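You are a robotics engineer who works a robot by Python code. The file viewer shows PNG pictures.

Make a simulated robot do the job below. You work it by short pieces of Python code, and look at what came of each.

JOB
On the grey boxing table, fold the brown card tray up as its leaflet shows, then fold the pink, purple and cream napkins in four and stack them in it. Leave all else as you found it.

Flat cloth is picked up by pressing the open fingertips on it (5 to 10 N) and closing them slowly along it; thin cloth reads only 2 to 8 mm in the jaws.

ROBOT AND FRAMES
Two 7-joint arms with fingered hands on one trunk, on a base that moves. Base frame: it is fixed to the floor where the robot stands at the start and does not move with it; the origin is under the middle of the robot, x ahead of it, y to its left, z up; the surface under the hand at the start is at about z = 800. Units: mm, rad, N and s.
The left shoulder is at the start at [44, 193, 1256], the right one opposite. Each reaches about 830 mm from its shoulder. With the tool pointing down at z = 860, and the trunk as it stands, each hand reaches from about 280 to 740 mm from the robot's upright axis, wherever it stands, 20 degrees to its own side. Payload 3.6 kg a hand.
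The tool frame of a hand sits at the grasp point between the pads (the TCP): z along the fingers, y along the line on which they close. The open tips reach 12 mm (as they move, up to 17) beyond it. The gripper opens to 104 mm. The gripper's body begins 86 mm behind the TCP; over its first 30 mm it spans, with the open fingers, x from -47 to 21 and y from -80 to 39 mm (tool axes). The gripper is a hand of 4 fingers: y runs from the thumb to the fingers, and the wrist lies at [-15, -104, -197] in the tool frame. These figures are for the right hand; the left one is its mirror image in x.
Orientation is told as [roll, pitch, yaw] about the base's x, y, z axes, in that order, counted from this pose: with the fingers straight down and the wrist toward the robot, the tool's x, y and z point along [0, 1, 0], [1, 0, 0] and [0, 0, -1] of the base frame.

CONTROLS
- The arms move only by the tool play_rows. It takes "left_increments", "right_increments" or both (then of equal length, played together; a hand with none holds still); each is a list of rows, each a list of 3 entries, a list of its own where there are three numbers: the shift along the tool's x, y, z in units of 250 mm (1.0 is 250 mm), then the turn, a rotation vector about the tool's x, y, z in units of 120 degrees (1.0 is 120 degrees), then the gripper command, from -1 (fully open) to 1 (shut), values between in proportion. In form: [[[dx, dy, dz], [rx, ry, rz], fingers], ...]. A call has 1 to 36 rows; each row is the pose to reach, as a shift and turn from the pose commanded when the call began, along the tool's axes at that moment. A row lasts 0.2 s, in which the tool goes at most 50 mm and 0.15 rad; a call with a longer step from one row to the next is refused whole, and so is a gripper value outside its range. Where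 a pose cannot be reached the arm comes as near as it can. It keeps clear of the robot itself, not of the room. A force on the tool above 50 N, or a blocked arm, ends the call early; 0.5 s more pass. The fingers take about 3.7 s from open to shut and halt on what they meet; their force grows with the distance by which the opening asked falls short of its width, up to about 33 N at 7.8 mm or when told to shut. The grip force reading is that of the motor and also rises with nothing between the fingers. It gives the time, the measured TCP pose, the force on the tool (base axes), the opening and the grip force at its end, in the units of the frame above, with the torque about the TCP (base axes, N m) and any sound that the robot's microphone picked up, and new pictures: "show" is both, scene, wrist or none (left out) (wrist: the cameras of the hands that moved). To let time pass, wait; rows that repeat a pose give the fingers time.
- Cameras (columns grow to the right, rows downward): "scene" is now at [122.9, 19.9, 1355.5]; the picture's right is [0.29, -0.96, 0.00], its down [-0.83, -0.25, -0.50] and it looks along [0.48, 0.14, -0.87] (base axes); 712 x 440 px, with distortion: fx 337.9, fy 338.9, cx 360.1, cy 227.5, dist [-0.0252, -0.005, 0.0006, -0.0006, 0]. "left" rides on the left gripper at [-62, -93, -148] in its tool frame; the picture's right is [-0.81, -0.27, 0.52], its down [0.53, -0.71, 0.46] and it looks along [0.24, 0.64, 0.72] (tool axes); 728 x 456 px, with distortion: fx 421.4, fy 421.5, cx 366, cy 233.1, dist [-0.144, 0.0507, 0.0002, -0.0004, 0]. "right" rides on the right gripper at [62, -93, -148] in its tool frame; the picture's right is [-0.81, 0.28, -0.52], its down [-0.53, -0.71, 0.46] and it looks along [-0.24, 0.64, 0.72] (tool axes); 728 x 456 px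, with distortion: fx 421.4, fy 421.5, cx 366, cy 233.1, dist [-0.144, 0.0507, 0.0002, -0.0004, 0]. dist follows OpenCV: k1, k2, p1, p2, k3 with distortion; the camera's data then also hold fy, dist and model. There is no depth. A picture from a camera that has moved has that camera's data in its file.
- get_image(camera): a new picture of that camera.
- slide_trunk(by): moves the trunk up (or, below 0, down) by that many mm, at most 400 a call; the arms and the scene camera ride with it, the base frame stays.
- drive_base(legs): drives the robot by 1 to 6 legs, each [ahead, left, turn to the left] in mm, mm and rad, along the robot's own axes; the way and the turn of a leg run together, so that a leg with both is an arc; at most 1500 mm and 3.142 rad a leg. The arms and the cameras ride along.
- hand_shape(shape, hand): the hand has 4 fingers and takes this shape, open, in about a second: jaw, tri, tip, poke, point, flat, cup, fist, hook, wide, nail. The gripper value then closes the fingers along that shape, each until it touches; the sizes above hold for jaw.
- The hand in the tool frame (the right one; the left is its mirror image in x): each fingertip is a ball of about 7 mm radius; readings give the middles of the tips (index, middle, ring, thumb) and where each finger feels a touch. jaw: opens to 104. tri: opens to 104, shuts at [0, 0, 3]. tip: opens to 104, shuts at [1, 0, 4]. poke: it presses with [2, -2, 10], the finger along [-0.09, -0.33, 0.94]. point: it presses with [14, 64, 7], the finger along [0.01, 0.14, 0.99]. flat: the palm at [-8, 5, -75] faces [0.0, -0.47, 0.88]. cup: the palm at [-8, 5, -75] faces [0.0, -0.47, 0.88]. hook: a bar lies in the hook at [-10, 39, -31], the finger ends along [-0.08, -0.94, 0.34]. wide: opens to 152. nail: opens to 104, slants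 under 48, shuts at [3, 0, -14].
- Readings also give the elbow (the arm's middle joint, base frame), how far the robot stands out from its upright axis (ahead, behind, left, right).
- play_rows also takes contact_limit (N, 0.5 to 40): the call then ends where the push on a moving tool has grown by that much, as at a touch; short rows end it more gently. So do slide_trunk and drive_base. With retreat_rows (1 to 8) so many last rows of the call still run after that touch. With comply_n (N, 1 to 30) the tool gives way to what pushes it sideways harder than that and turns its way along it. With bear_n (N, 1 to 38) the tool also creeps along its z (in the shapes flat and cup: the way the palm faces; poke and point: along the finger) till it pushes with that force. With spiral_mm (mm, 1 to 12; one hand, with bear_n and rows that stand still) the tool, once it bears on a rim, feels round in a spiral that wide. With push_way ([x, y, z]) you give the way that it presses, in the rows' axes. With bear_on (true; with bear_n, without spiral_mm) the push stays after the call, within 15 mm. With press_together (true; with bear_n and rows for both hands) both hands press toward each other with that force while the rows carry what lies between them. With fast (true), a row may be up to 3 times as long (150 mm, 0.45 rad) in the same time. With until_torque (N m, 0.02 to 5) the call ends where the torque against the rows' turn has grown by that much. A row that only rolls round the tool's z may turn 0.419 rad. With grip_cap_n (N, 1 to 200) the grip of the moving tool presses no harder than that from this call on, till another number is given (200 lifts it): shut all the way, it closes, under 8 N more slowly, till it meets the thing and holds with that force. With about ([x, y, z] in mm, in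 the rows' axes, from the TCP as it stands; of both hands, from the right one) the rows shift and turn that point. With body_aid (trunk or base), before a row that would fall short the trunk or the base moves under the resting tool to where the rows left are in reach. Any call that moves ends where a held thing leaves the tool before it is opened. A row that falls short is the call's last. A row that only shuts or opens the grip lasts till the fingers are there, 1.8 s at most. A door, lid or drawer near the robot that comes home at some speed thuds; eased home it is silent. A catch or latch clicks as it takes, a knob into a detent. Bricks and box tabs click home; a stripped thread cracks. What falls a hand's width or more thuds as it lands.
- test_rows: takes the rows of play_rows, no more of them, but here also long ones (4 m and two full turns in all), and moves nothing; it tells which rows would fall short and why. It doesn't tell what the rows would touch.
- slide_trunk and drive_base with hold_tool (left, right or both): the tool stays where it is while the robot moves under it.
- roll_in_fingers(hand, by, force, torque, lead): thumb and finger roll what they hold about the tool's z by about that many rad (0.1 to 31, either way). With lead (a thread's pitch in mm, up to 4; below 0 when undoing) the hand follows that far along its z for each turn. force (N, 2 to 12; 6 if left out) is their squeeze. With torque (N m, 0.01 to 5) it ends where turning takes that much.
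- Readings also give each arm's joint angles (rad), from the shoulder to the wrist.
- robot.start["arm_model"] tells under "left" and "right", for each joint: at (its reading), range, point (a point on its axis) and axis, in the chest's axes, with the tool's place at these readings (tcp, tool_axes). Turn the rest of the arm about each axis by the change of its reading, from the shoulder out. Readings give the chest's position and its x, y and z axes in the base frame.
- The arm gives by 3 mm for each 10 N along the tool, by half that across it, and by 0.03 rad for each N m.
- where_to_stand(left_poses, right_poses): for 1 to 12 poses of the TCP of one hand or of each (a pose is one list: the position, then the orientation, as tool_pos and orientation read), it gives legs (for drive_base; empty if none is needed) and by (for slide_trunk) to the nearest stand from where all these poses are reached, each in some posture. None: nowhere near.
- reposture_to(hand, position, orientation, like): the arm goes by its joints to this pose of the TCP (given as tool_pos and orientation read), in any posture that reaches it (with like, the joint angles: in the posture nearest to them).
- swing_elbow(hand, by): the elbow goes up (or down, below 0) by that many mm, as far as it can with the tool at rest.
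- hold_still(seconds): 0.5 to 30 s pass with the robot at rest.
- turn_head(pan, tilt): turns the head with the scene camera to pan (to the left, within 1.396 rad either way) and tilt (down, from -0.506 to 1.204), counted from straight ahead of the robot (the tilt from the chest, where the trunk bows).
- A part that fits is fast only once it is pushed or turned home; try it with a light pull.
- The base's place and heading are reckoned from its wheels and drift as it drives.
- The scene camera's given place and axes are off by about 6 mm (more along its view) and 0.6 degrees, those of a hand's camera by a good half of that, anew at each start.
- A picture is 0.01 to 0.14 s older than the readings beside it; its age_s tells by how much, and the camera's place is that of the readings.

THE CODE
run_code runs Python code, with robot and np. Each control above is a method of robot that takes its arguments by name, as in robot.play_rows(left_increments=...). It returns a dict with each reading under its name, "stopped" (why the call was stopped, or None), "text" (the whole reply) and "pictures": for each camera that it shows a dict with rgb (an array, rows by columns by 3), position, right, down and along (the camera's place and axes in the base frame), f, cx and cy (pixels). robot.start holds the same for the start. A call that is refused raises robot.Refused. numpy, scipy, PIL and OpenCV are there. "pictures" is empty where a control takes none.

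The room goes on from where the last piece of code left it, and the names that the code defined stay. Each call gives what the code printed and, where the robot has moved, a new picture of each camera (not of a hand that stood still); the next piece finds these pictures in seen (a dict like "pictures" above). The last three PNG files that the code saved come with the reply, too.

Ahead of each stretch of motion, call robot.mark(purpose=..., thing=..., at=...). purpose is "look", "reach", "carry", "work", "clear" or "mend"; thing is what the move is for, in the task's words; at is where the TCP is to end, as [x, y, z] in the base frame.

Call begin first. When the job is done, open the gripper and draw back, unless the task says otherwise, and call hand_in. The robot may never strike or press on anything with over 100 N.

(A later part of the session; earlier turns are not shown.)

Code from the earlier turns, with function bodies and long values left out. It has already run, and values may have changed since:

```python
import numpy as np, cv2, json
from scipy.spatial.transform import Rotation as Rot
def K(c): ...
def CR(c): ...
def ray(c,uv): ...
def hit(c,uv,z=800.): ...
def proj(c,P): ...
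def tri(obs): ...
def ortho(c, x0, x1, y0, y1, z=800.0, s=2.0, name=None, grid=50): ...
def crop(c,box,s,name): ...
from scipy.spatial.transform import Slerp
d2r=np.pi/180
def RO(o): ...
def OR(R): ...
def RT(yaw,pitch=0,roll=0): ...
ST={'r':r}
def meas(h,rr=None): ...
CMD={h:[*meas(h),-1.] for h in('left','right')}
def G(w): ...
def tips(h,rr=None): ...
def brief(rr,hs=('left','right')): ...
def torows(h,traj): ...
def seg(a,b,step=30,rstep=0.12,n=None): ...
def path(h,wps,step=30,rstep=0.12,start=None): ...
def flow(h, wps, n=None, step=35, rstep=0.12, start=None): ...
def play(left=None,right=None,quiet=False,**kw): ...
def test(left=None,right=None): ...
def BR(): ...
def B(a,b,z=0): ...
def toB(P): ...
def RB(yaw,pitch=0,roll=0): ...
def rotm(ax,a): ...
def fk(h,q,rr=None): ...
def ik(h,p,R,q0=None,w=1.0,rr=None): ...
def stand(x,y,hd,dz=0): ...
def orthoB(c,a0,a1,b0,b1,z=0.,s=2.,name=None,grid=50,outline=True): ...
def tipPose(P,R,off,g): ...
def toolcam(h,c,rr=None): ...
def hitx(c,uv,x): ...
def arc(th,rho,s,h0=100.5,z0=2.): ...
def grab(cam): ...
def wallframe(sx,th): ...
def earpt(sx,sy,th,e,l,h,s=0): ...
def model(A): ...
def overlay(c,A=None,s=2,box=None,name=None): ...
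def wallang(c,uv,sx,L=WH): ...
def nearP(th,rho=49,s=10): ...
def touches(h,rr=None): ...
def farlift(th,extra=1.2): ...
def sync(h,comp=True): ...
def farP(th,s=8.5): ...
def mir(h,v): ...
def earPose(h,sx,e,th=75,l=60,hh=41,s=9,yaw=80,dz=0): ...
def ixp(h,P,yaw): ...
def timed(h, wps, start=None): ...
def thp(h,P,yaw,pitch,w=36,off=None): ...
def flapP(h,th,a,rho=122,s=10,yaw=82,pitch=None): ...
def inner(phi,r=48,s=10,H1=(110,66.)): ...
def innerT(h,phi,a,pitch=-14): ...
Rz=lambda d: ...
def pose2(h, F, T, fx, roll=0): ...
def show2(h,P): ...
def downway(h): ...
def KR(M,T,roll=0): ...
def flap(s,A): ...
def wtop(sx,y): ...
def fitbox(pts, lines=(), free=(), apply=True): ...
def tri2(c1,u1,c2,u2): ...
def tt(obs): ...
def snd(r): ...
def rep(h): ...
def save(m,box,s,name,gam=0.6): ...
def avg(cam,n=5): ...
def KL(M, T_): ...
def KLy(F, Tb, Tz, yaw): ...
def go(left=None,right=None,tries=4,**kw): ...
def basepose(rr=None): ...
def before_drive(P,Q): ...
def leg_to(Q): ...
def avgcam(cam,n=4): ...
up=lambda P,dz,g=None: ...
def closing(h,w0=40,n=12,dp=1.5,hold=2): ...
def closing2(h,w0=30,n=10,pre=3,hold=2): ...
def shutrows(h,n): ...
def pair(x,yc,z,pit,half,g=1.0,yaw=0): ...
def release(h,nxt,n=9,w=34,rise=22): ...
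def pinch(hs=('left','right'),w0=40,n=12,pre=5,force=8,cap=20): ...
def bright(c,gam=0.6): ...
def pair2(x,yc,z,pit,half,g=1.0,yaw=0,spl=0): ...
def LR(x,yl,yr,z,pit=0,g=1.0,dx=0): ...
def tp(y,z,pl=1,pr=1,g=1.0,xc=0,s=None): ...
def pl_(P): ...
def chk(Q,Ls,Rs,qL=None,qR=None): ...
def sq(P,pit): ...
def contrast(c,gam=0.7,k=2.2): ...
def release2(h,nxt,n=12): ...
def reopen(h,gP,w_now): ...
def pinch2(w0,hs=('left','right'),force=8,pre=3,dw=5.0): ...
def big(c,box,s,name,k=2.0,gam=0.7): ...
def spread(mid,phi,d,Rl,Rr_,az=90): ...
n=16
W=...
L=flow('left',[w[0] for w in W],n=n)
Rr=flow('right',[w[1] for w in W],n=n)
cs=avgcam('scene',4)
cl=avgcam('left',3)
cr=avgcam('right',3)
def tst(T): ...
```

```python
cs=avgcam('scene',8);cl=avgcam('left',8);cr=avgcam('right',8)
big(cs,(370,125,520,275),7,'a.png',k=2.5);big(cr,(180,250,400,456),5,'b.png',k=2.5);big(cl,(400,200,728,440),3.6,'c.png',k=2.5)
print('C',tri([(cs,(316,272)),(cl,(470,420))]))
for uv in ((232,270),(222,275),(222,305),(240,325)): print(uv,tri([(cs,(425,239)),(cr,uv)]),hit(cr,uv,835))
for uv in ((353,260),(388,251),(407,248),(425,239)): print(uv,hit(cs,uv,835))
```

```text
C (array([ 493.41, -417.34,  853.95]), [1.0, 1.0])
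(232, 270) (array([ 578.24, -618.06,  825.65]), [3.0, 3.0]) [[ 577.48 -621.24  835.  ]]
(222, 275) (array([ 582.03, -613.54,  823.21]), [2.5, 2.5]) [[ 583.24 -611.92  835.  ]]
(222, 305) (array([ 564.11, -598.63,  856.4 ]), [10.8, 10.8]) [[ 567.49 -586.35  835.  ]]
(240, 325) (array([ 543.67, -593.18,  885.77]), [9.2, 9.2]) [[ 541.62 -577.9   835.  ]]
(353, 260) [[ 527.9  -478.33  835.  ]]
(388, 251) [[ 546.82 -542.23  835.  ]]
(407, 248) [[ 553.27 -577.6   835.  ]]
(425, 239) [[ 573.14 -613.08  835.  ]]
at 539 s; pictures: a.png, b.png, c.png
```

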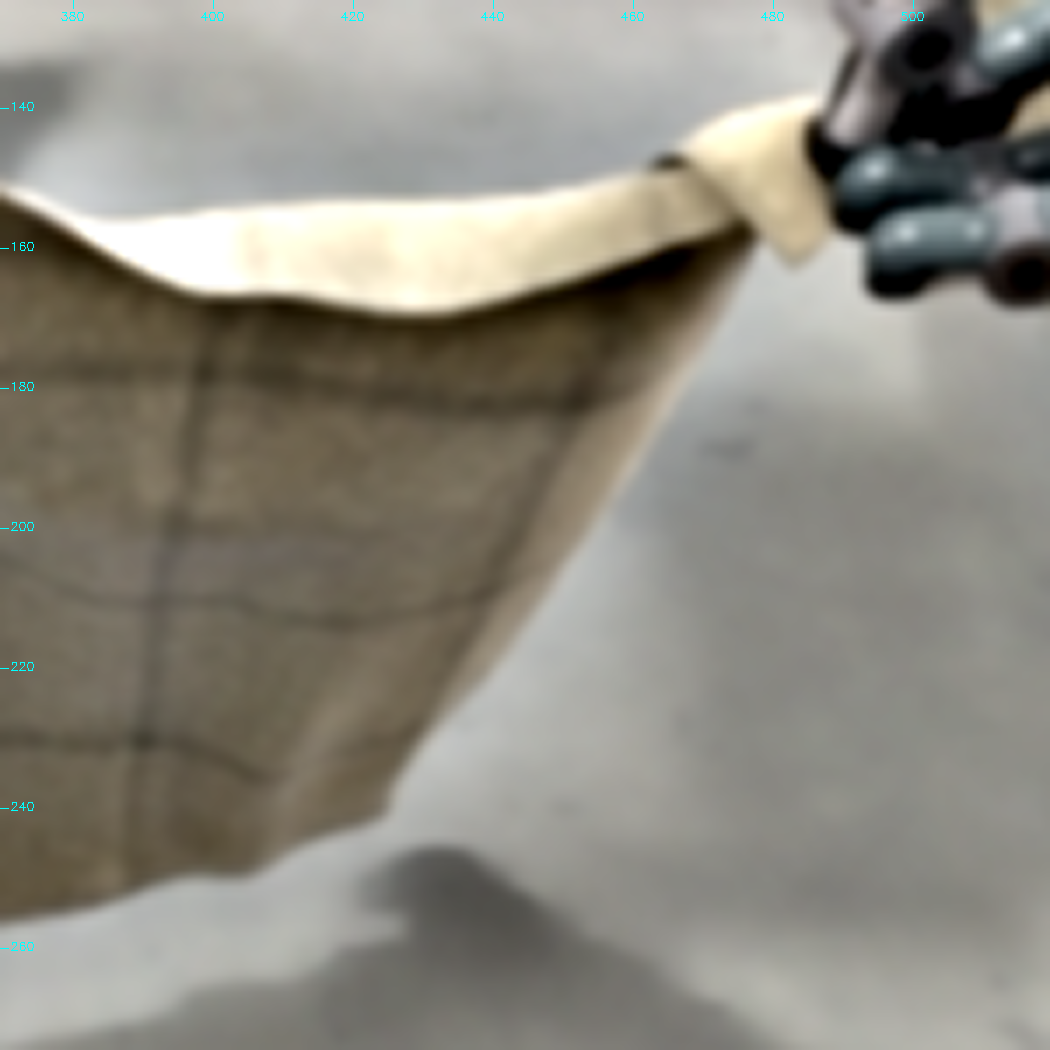

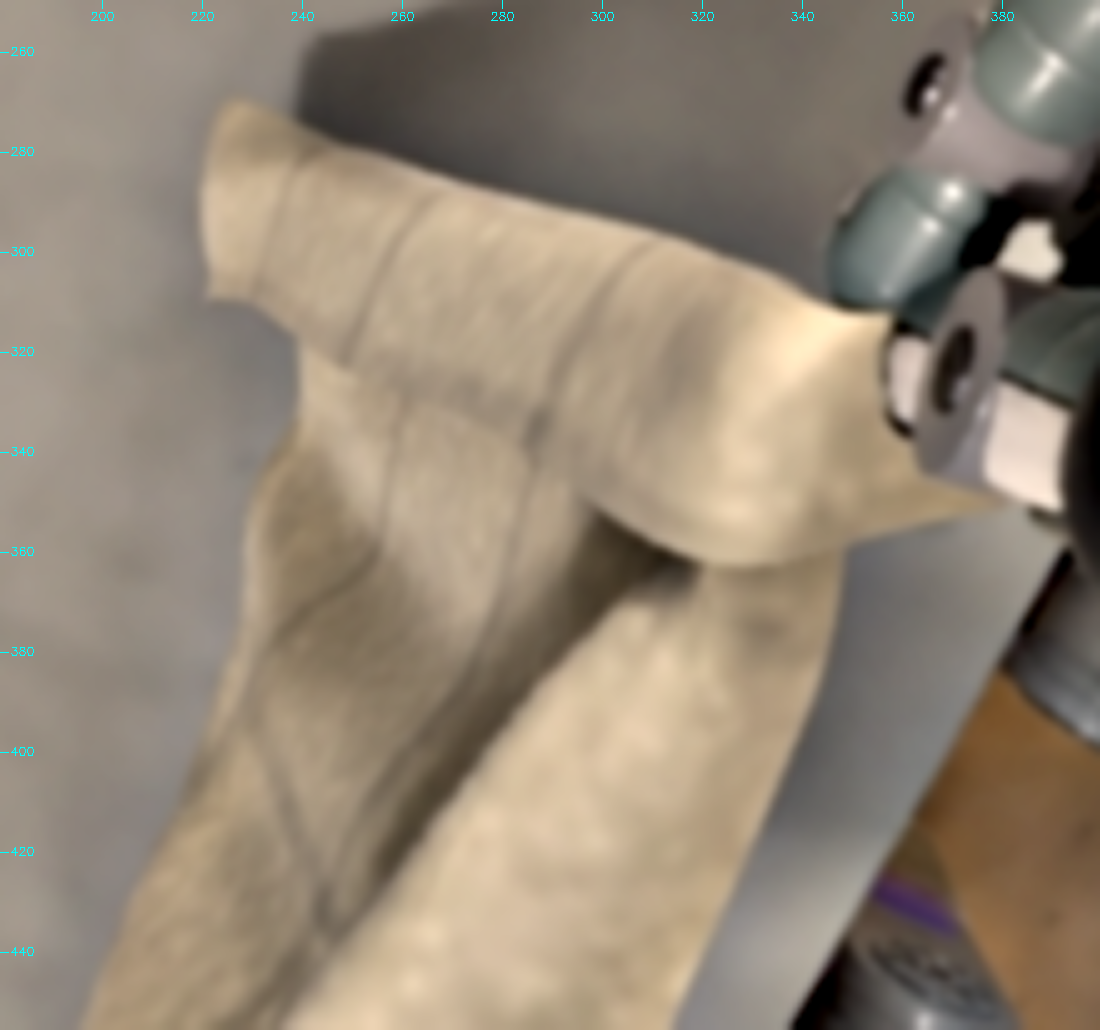

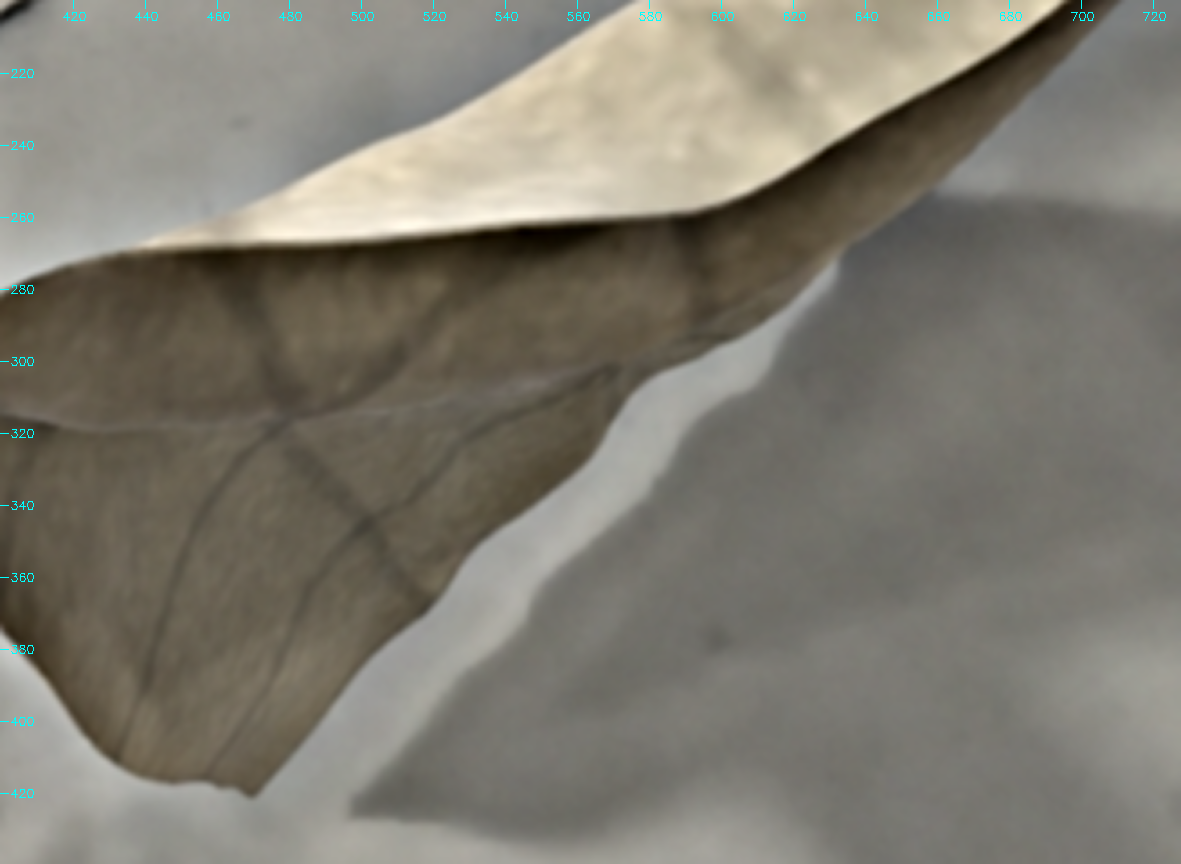

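```python
Rgr=RT(-10,0,72)
SLr=Slerp([0,1],Rot.from_matrix([CMD['right'][1],Rgr]))
def DA(Dq,dirv,d): 
    u=np.array(dirv,float);u/=np.linalg.norm(u);return np.array(Dq,float)+u*d
D1,D2_=np.array([575,-480,1150.]),np.array([625,-520,1190.])
Wl=[(D1,RT(-55,4,-2),1.0),(D2_,RT(-125,0,0),1.0)]
Wr=[(DA(D1,(-.05,-.85,-.5),200),SLr(0.3).as_matrix(),1.0),(DA(D2_,(-.15,-.45,-.88),205),SLr(0.65).as_matrix(),1.0)]
n=20
L=flow('left',Wl,n=n);Rr=flow('right',Wr,n=n)
print(len(L),len(Rr),[round(float(np.linalg.norm(a[0]-b[0]))) for a,b in zip(L,Rr)])
n=max(len(L),len(Rr));L=flow('left',Wl,n=n);Rr=flow('right',Wr,n=n)
e=Rr[-1]
rel=[(e[0],e[1],G(14)),(e[0]-e[1][:,2]*4,e[1],G(26))]
rel+=flow('right',[(e[0]-e[1][:,2]*35,SLr(0.75).as_matrix(),G(34)),(np.array([580,-715,975.]),Rgr,G(36))],start=rel[-1],n=7)
print(e[0],len(rel))
rr=test(left=L,right=Rr+rel)
```

```text
20 20 [206, 204, 202, 200, 199, 198, 198, 198, 199, 200, 201, 202, 202, 202, 203, 203, 204, 204, 205, 205]
[ 594.24 -612.28 1009.55] 9
every row is in reach
left fingertips at the last pose, as now bent (base frame): [[617.0, -519.0, 1185.0], [637.0, -525.0, 1187.0], [648.0, -536.0, 1190.0], [627.0, -517.0, 1187.0]]
right fingertips at the last pose, as now bent (base frame): [[590.0, -711.0, 980.0], [585.0, -717.0, 964.0], [583.0, -724.0, 948.0], [582.0, -715.0, 975.0]]
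at 539 s; pictures: scene
```

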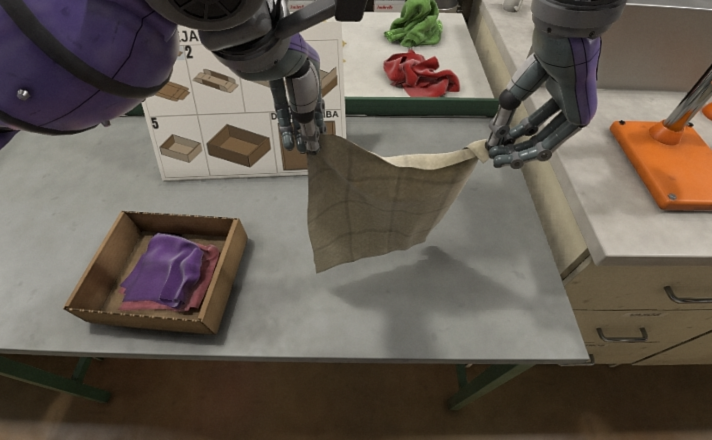

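```python
print(tri([(cs,(599,256)),(cr,(441,98))]))
big(cs,(540,80,712,320),4,'a.png')
for z in (900,920,940): print(hit(cs,(611,125),z),hit(cs,(662,207),z))
```

```text
(array([ 497.77, -878.23,  898.56]), [0.1, 0.1])
[[  831.41 -1046.09   900.  ]] [[  599.07 -1038.63   900.  ]]
[[  805.07 -1022.12   920.  ]] [[  582.76 -1014.99   920.  ]]
[[ 778.73 -998.16  940.  ]] [[ 566.45 -991.35  940.  ]]
at 539 s; pictures: a.png
```

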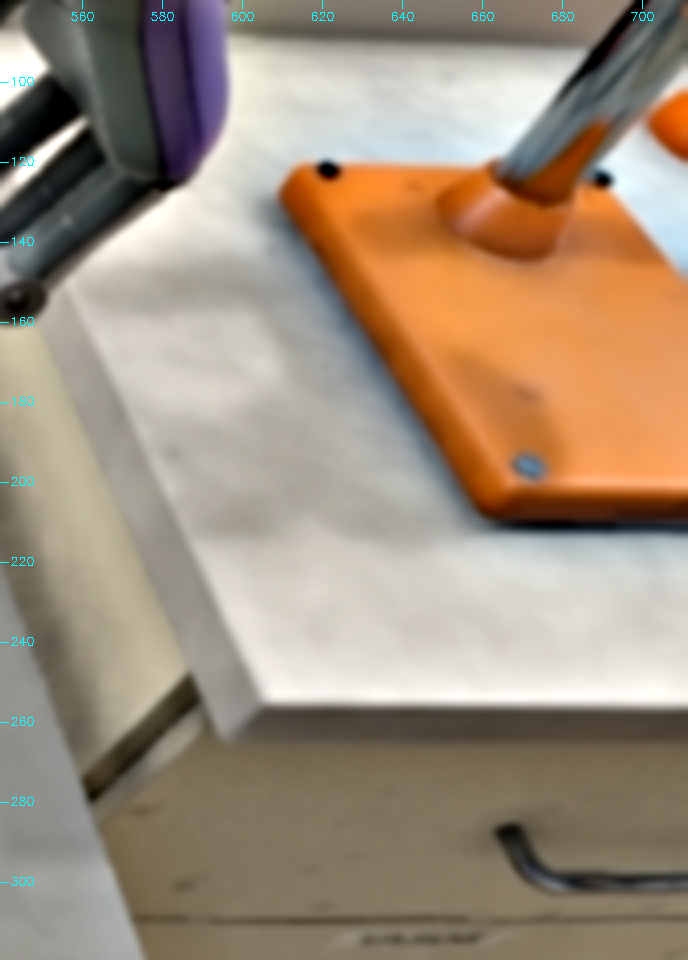

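```python
D1,D2_=np.array([575,-450,1150.]),np.array([625,-475,1190.])
Wl=[(D1,RT(-55,4,-2),1.0),(D2_,RT(-125,0,0),1.0)]
Wr=[(DA(D1,(-.05,-.85,-.5),200),SLr(0.3).as_matrix(),1.0),(DA(D2_,(-.15,-.45,-.88),205),SLr(0.65).as_matrix(),1.0)]
n=20
L=flow('left',Wl,n=n);Rr=flow('right',Wr,n=n)
n=max(len(L),len(Rr));L=flow('left',Wl,n=n);Rr=flow('right',Wr,n=n)
e=Rr[-1]
rel=[(e[0],e[1],G(14)),(e[0]-e[1][:,2]*4,e[1],G(26))]
rel+=flow('right',[(e[0]-e[1][:,2]*35,SLr(0.75).as_matrix(),G(34)),(np.array([585,-660,980.]),Rgr,G(36))],start=rel[-1],n=7)
print([round(float(np.linalg.norm(a[0]-b[0]))) for a,b in zip(L,Rr)])
rr=test(left=L,right=Rr+rel)
if rr['text'].startswith('every'):
    robot.mark(purpose='mend',thing='cream napkin: hang it from the left hand to take the right corner afresh',at=[585,-660,980])
    rr=play(left=L,right=Rr+rel)
    cs=avgcam('scene',6);cl=avgcam('left',4);cr=avgcam('right',6)
    big(cs,(260,0,500,260),4.5,'a.png');big(cl,(0,0,728,456),1.6,'b.png');big(cr,(0,0,728,456),1.8,'c.png')
```

```text
[207, 205, 204, 202, 201, 201, 200, 200, 200, 201, 201, 201, 202, 202, 203, 203, 204, 204, 205, 205]
every row is in reach
left fingertips at the last pose, as now bent (base frame): [[617.0, -474.0, 1185.0], [637.0, -480.0, 1187.0], [648.0, -491.0, 1190.0], [627.0, -472.0, 1187.0]]
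right fingertips at the last pose, as now bent (base frame): [[595.0, -656.0, 985.0], [590.0, -662.0, 969.0], [588.0, -669.0, 953.0], [587.0, -660.0, 980.0]]
t 545.9 stopped: None
  left [ 625.1 -475.7 1190.1] rpy [  -0.29    0.11 -125.08] F [ 0.3  0.3 -0.2] T [-0.05, 0.05, 0.03] w 0.0 gf 20.1
  right [ 585.3 -660.3  979.9] rpy [72.02 -0.17 -9.68] F [ 0.6 -1.1  0.4] T [0.0, 0.04, 0.17] w 35.1 gf 0.0
  > left joints allow a turn about the tool's z of: [0.0, -3.84]
  > right joints allow a turn about the tool's z of: [0.175, -2.094]
at 548 s; pictures: scene, right, left, a.png, b.png, c.png
```

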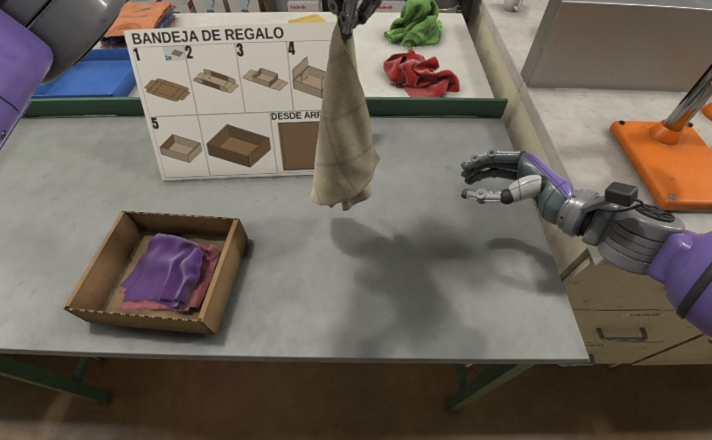

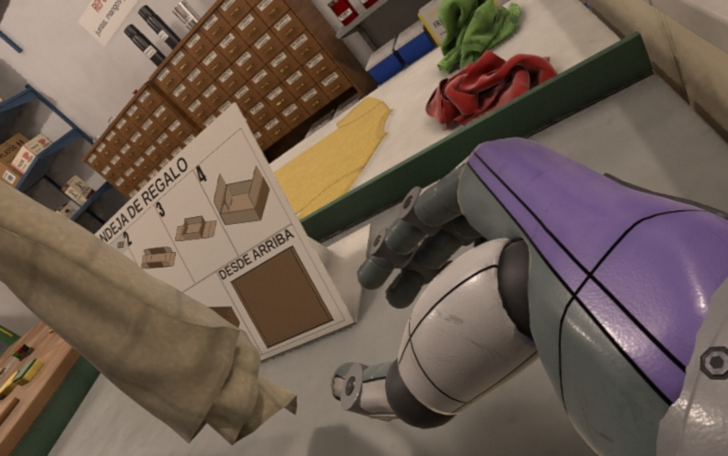

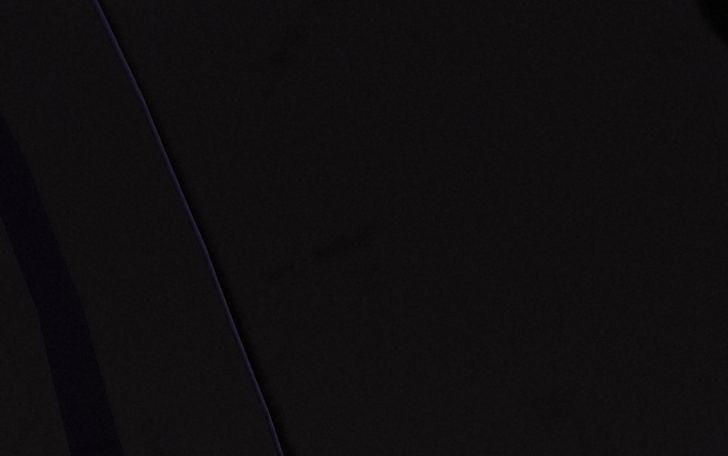

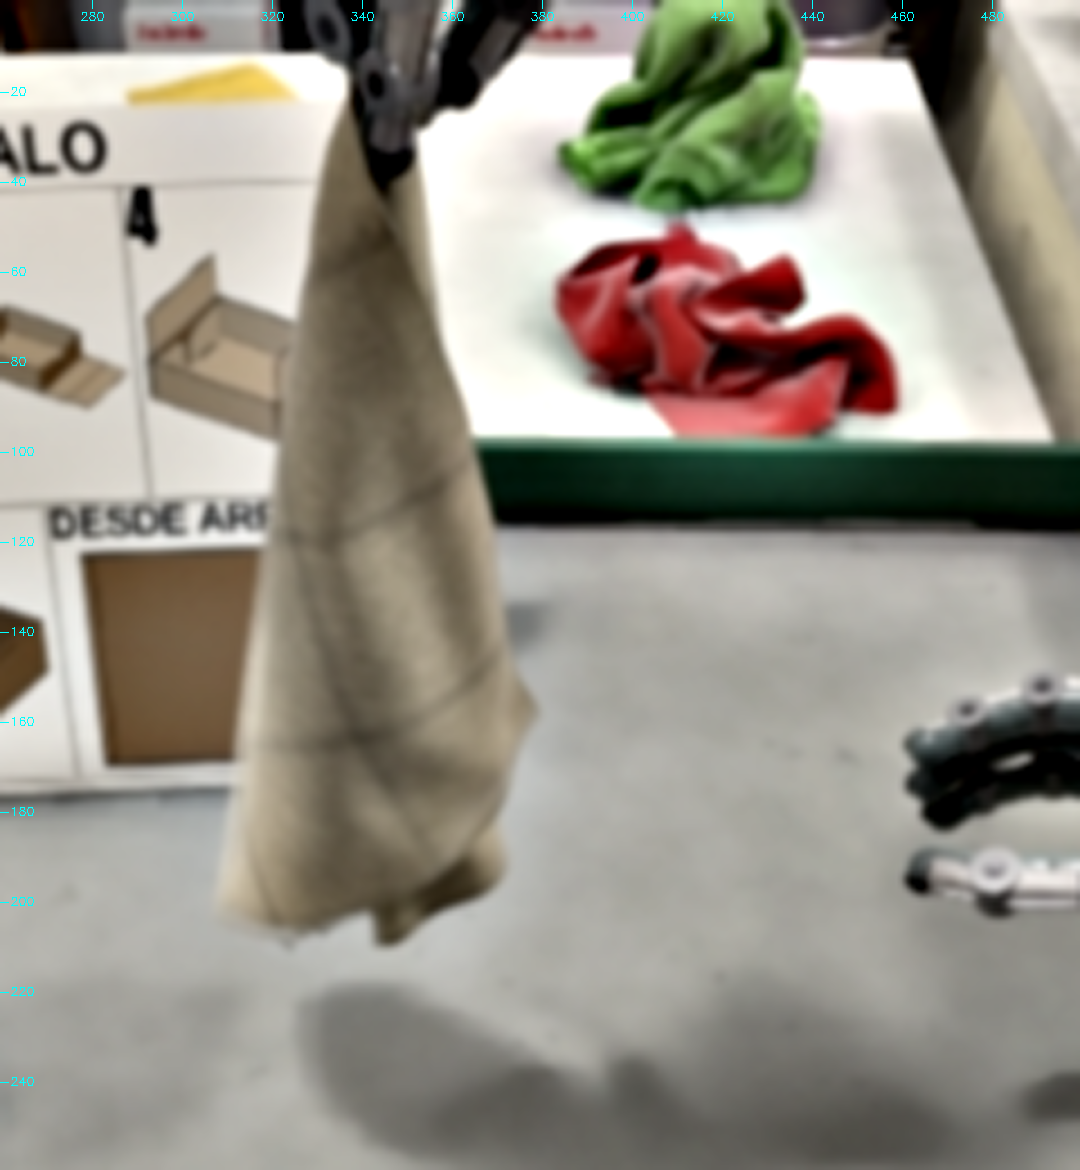

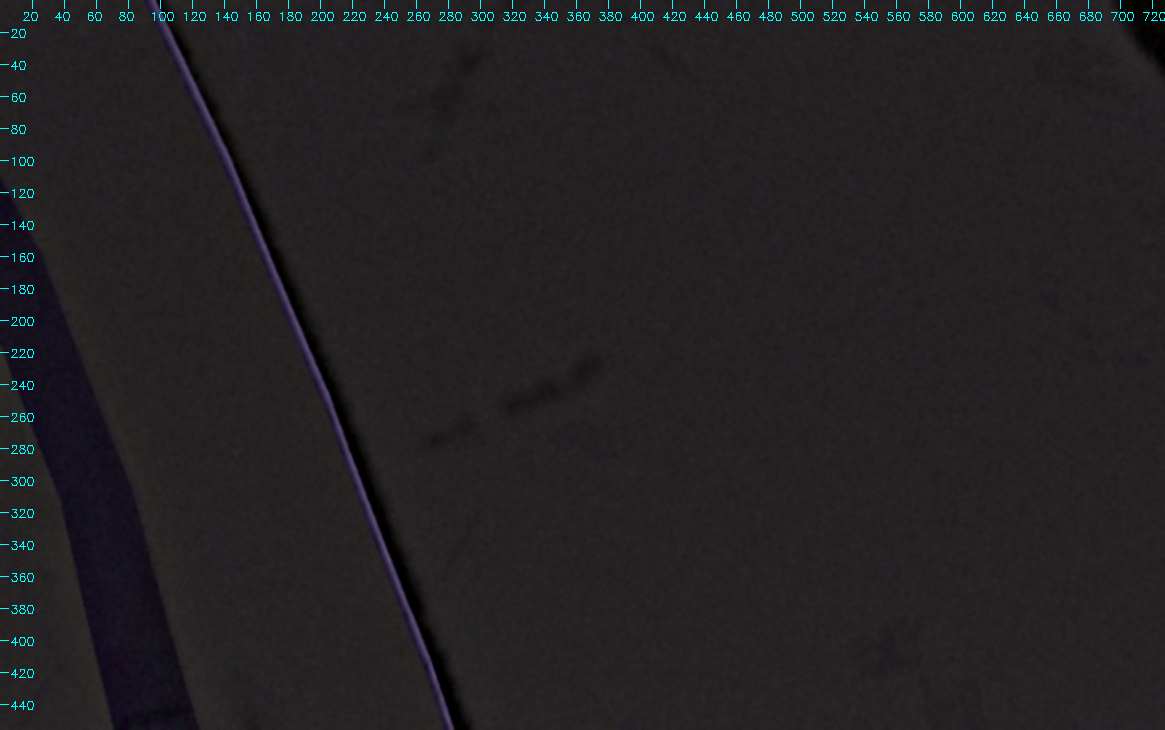

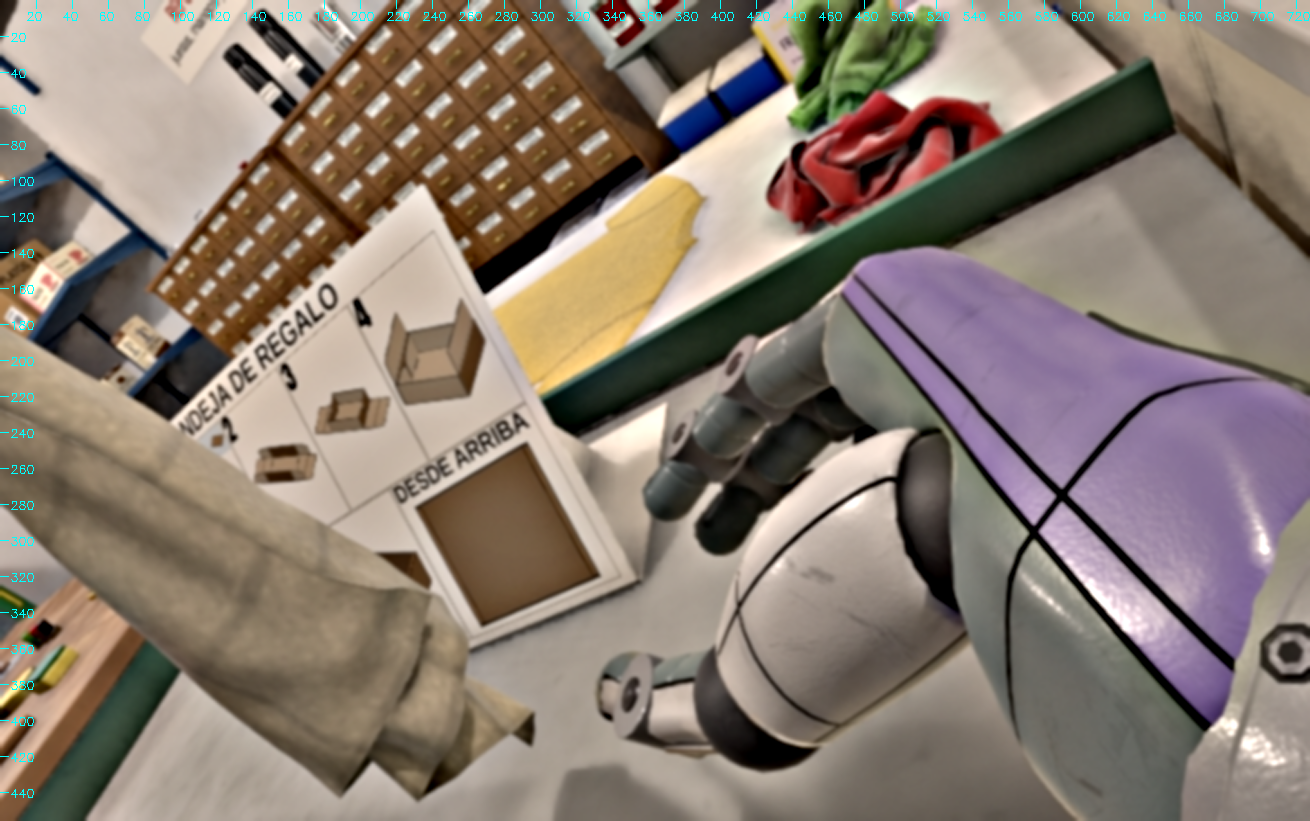

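```python
cs=avgcam('scene',12);cr=avgcam('right',12)
big(cs,(295,80,400,220),8,'a.png',k=3);big(cr,(40,220,310,456),4.6,'c.png',k=3)
print(tri([(cs,(379,158)),(cr,(238,328))]), cr['position'])
```

```text
(array([ 636.91, -522.02,  968.98]), [7.1, 7.1]) [ 472.4 -762.9 1085.2]
at 548 s; pictures: a.png, c.png
```

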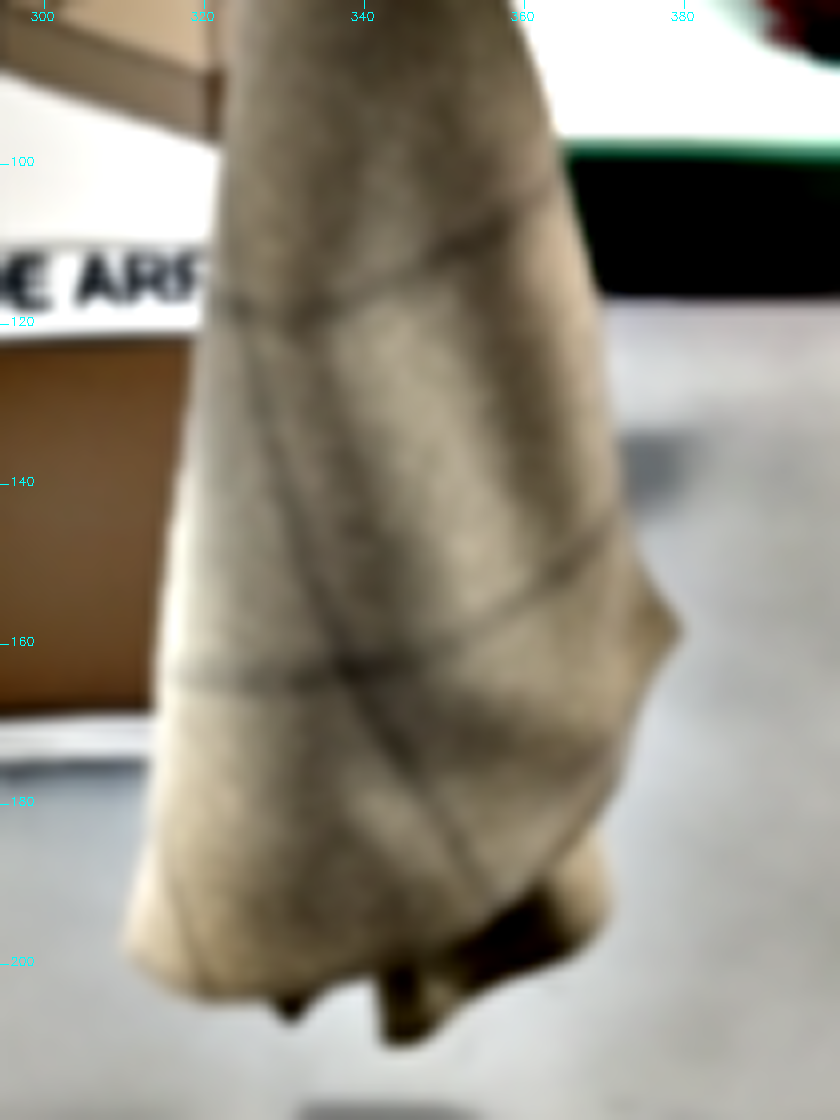

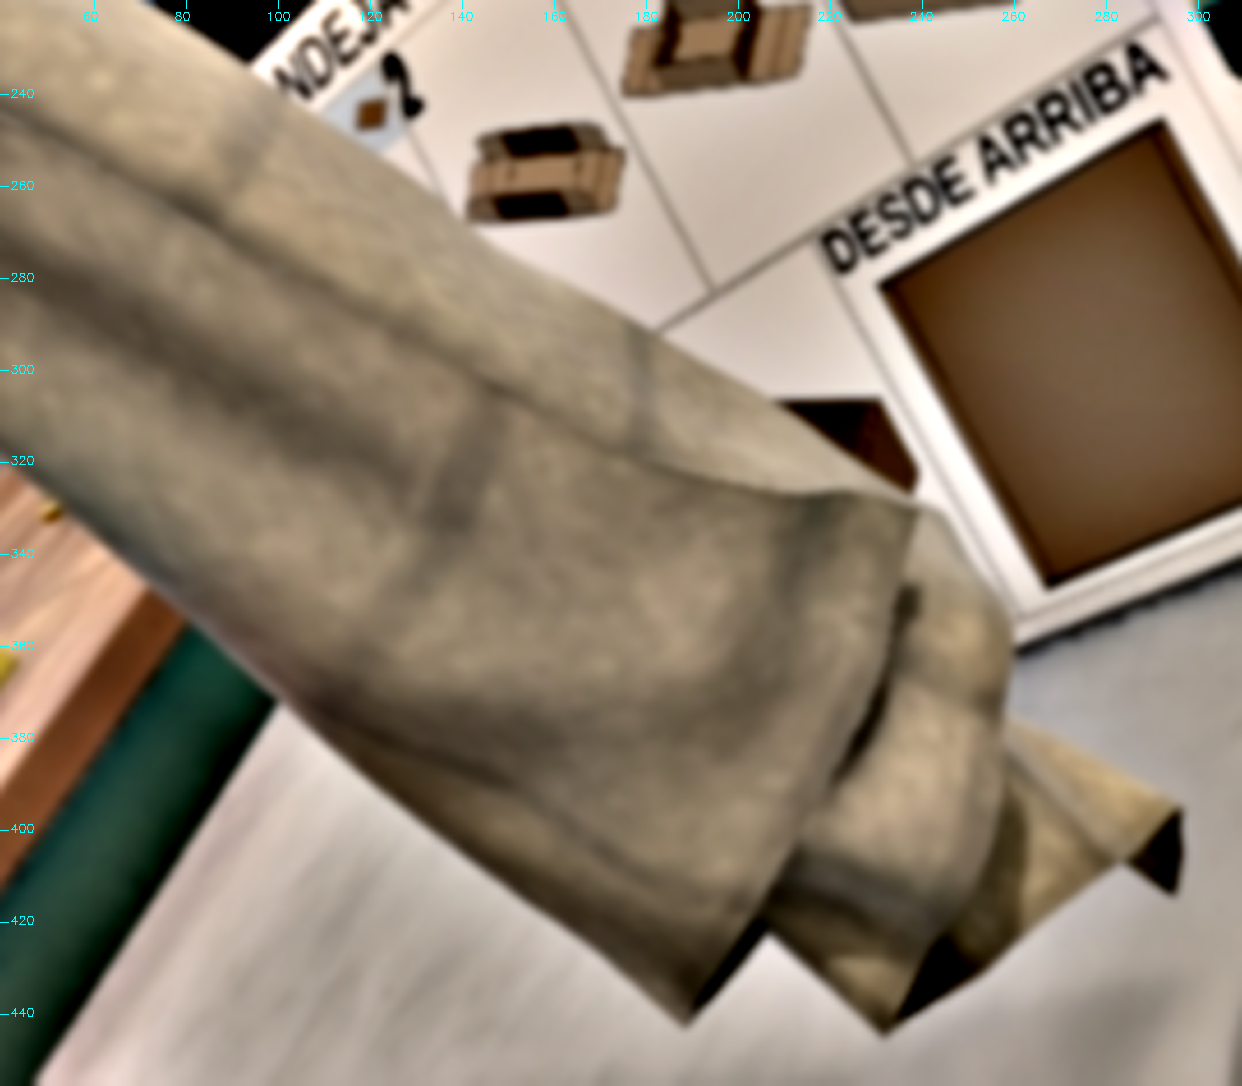

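```python
for nm,a,b in (('e34',(371,143),(148,303)),('cross',(338,163),(113,372)),('ABq',(356,193),(205,418)),('A?',(379.5,158),(239,330)),('A2',(373,173),(239,330)),('A3',(379.5,158),(222,327)),('lobe',(379.5,158),(244,332)),('emid',(364,101),(48,243)),('c1',(371,194),(259,360)),('c2',(345,210),(232,444)),('B',(331,207),(295,414))):
    X,r=tri([(cs,a),(cr,b)]); 
    d1=ray(cs,a)[0];d2=ray(cr,b)[0];nrm=np.cross(d1,d2);nrm/=np.linalg.norm(nrm)
    print(nm,X,r,round(float((np.array(cr['position'])-cs['position'])@nrm),1))
```

```text
e34 [ 617.12 -507.14 1024.5 ] [1.9, 1.9] -3.7
cross [ 588.08 -458.01 1008.89] [3.7, 3.7] -7.4
ABq [ 583.87 -484.66  944.81] [5.0, 5.0] -10.0
A? [ 636.11 -522.82  968.63] [7.9, 7.9] -15.9
A2 [ 632.75 -513.5   955.17] [4.9, 4.9] 9.8
A3 [ 628.54 -522.17  979.24] [5.3, 5.3] -10.6
lobe [ 637.9  -523.02  965.34] [9.1, 9.1] -18.2
emid [ 617.55 -495.32 1093.85] [3.4, 3.4] -6.7
c1 [ 619.3  -510.74  925.29] [10.4, 10.4] 20.8
c2 [ 583.13 -465.34  903.73] [3.5, 3.5] -7.1
B [ 651.47 -432.33  825.97] [4.7, 4.7] -9.3
at 548 s; pictures: none, as the robot has not moved
```

```python
for h in ('left','right'): sync(h,comp=False)
CMD['left'][2]=1.0
Ap=np.array([634,-520,964.]); uD=np.array([-.26,.25,.93]);uD/=np.linalg.norm(uD)
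ok=None
for yw in (46,40,32,25):
    Rq=RT(yw,0,73); Pq=Ap+22*uD+17*Rq[:,2]
    pre=(Pq-38*Rq[:,2]-10*Rq[:,1],Rq,G(34))
    T=flow('right',[(Pq-85*Rq[:,2]-18*Rq[:,1],RT(yw*0.7,0,73),G(35)),pre],n=10)
    t=robot.test_rows(right_increments=torows('right',T+flow('right',[(Pq-8*Rq[:,1],Rq,G(34))],start=pre)))['text']
    print(yw,Pq,pre[0],len(T),t[:220])
    if t.startswith('every') and ok is None: ok=(yw,Rq,Pq,pre,T)
```

```text
46 [ 616.57 -503.19  979.54] [ 635.77 -535.63  990.65] 10 right hand would fall short: row 9, 10, 11 (row 9: the arm is stretched; short by 18.0 mm and 0.087 rad; another posture of the arm reaches the last pose; with body_aid the robot looks for a place from which the rows are
40 [ 617.82 -502.03  979.54] [ 633.51 -536.3   990.65] 10 every row is in reach
right fingertips at the last pose, as now bent (base frame): [[628.0, -487.0, 984.0], [631.0, -490.0, 968.0], [637.0, -497.0, 953.0], [590.0, -521.0, 979.0]]
32 [ 619.65 -500.7   979.54] [ 630.43 -536.82  990.65] 10 every row is in reach
right fingertips at the last pose, as now bent (base frame): [[631.0, -487.0, 984.0], [634.0, -491.0, 968.0], [640.0, -498.0, 953.0], [590.0, -516.0, 979.0]]
25 [ 621.4  -499.75  979.54] [ 627.69 -536.91  990.65] 10 every row is in reach
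right fingertips at the last pose, as now bent (base frame): [[635.0, -487.0, 984.0], [637.0, -492.0, 968.0], [641.0, -499.0, 953.0], [590.0, -511.0, 979.0]]
at 548 s; pictures: scene
```

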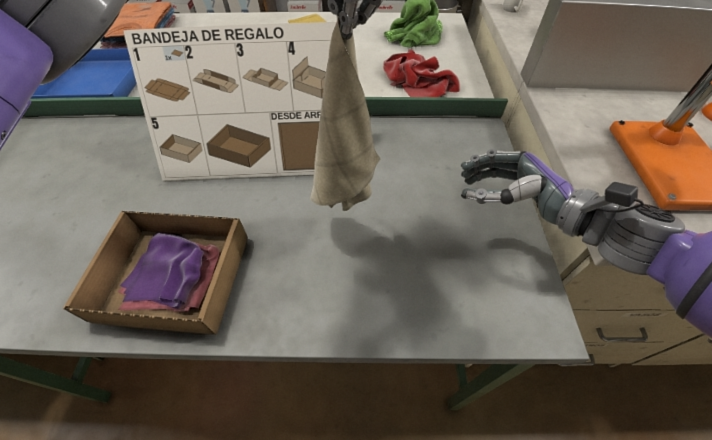

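```python
yw,Rq,Pq,pre,T=ok
robot.mark(purpose='mend',thing='cream napkin: take the second hanging corner with the right hand',at=list(np.round(Pq)))
rr=play(right=T)
cr0=cr
cs=avgcam('scene',8);cr=avgcam('right',8)
big(cs,(300,80,460,220),6,'a.png',k=2.5);big(cr,(140,150,480,456),3.5,'c.png',k=2.5)
```

```text
t 550.7 stopped: None
  right [ 633.9 -535.9  991.1] rpy [73.17 -0.11 39.82] F [-0.2 -1.2  0.7] T [-0.06, -0.04, -0.08] w 34.0 gf 0.0
  > right joints allow a turn about the tool's z of: [0.349, 0.0]
at 551 s; pictures: scene, right, a.png, c.png
```

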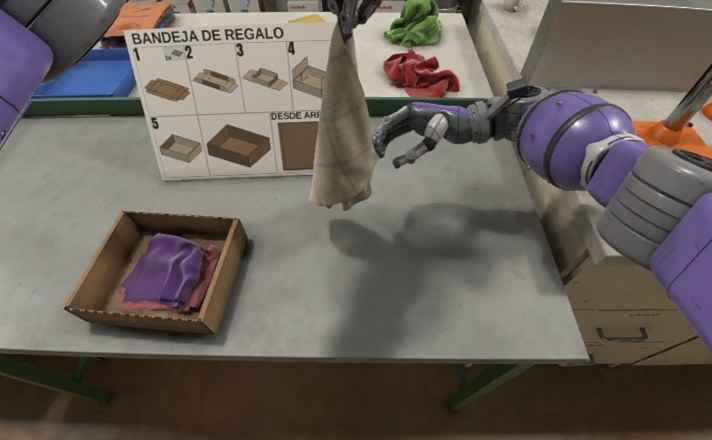

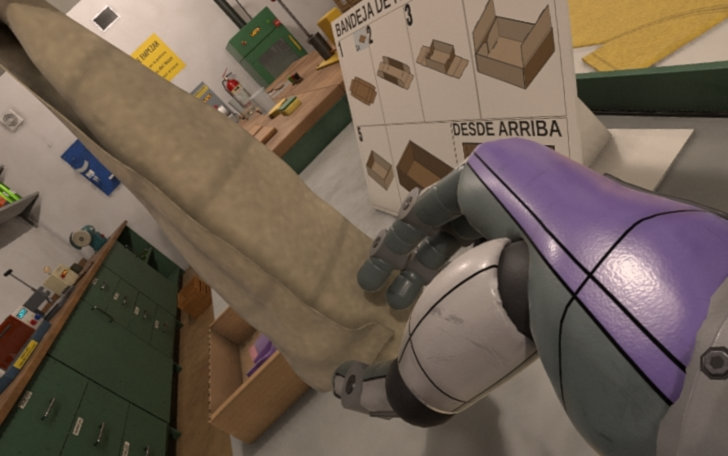

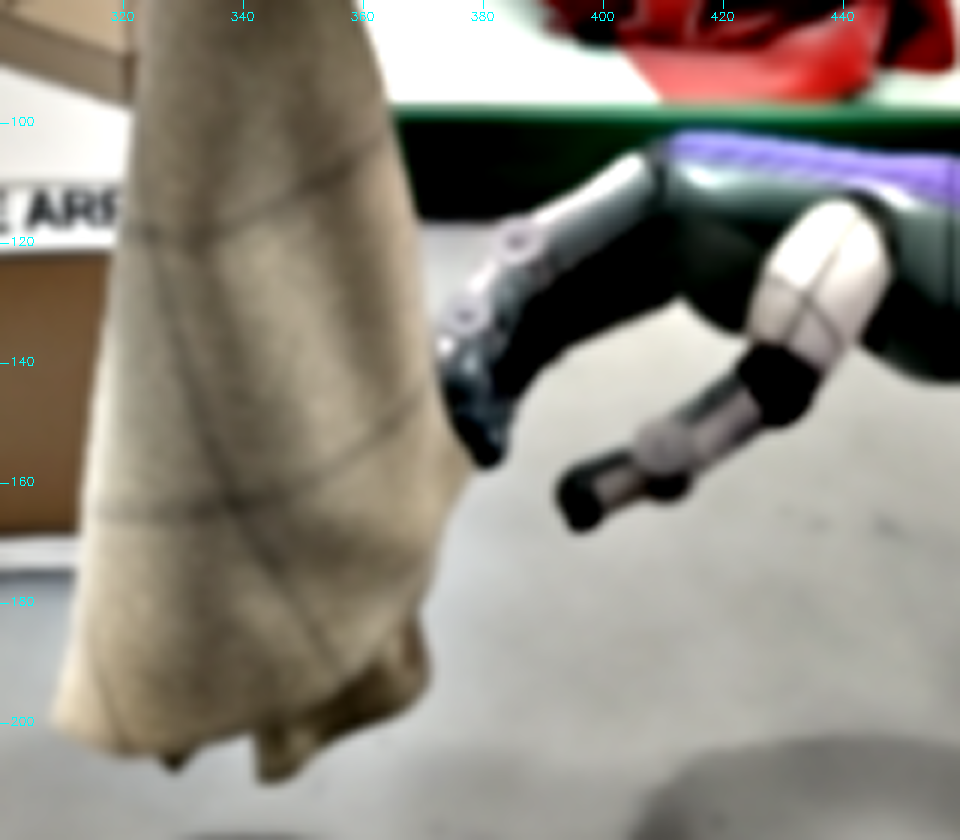

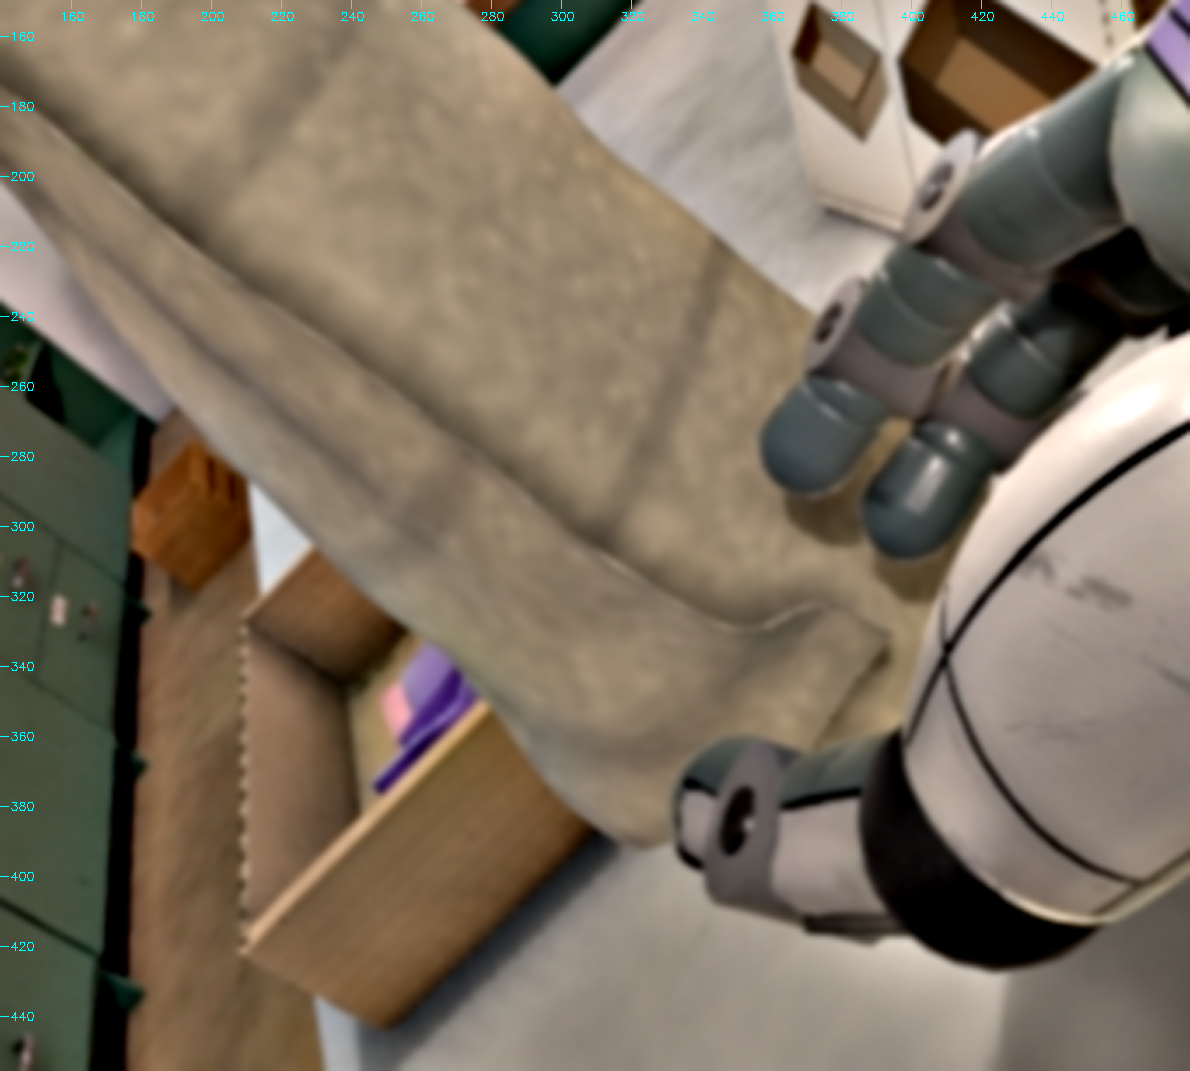

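```python
p0,R0_=meas('right')[:2]
for nm,a,b in (('A',(239,330),(393,334)),('bulge',(222,327),(375,322)),('e34',(148,303),(276,281))):
    X,r=tri([(cr0,a),(cr,b)]); print(nm,X,r,'tool',R0_.T@(X-p0))
X,r=tri([(cs,(378,160)),(cr,(393,334))]);print(X,r,R0_.T@(X-p0))
```

```text
A [ 633.32 -519.24  960.38] [0.8, 0.8] tool [-25.61  10.16  21.5 ]
bulge [ 631.4  -513.03  969.89] [1.5, 1.5] tool [-14.78  12.68  24.49]
e34 [ 615.31 -508.8  1022.38] [1.2, 1.2] tool [39.41  3.14 22.26]
[ 636.99 -523.8   968.15] [5.2, 5.2] [-19.87  10.08  13.66]
at 551 s; pictures: none, as the robot has not moved
```

```python
Pin=p0+R0_@np.array([-4,-2,41.])
T=flow('right',[(p0+R0_@np.array([-2,0,20.]),Rq,G(33)),(Pin,Rq,G(30))],n=5)
test(right=T)
rr=play(right=T)
cs=avgcam('scene',6);cr=avgcam('right',6)
big(cs,(290,80,450,220),6,'a.png',k=2.5);big(cr,(170,170,480,456),3.8,'c.png',k=2.5)
```

```text
every row is in reach
right fingertips at the last pose, as now bent (base frame): [[623.0, -488.0, 980.0], [626.0, -492.0, 964.0], [633.0, -498.0, 949.0], [587.0, -521.0, 975.0]]
t 552.3 stopped: None
  right [ 607.9 -507.3  975.8] rpy [73.17 -0.11 39.71] F [-0.1 -1.4  0.4] T [0.0, -0.03, -0.07] w 30.5 gf 0.1
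  > right joints allow a turn about the tool's z of: [0.349, -0.349]
at 555 s; pictures: scene, right, a.png, c.png
```

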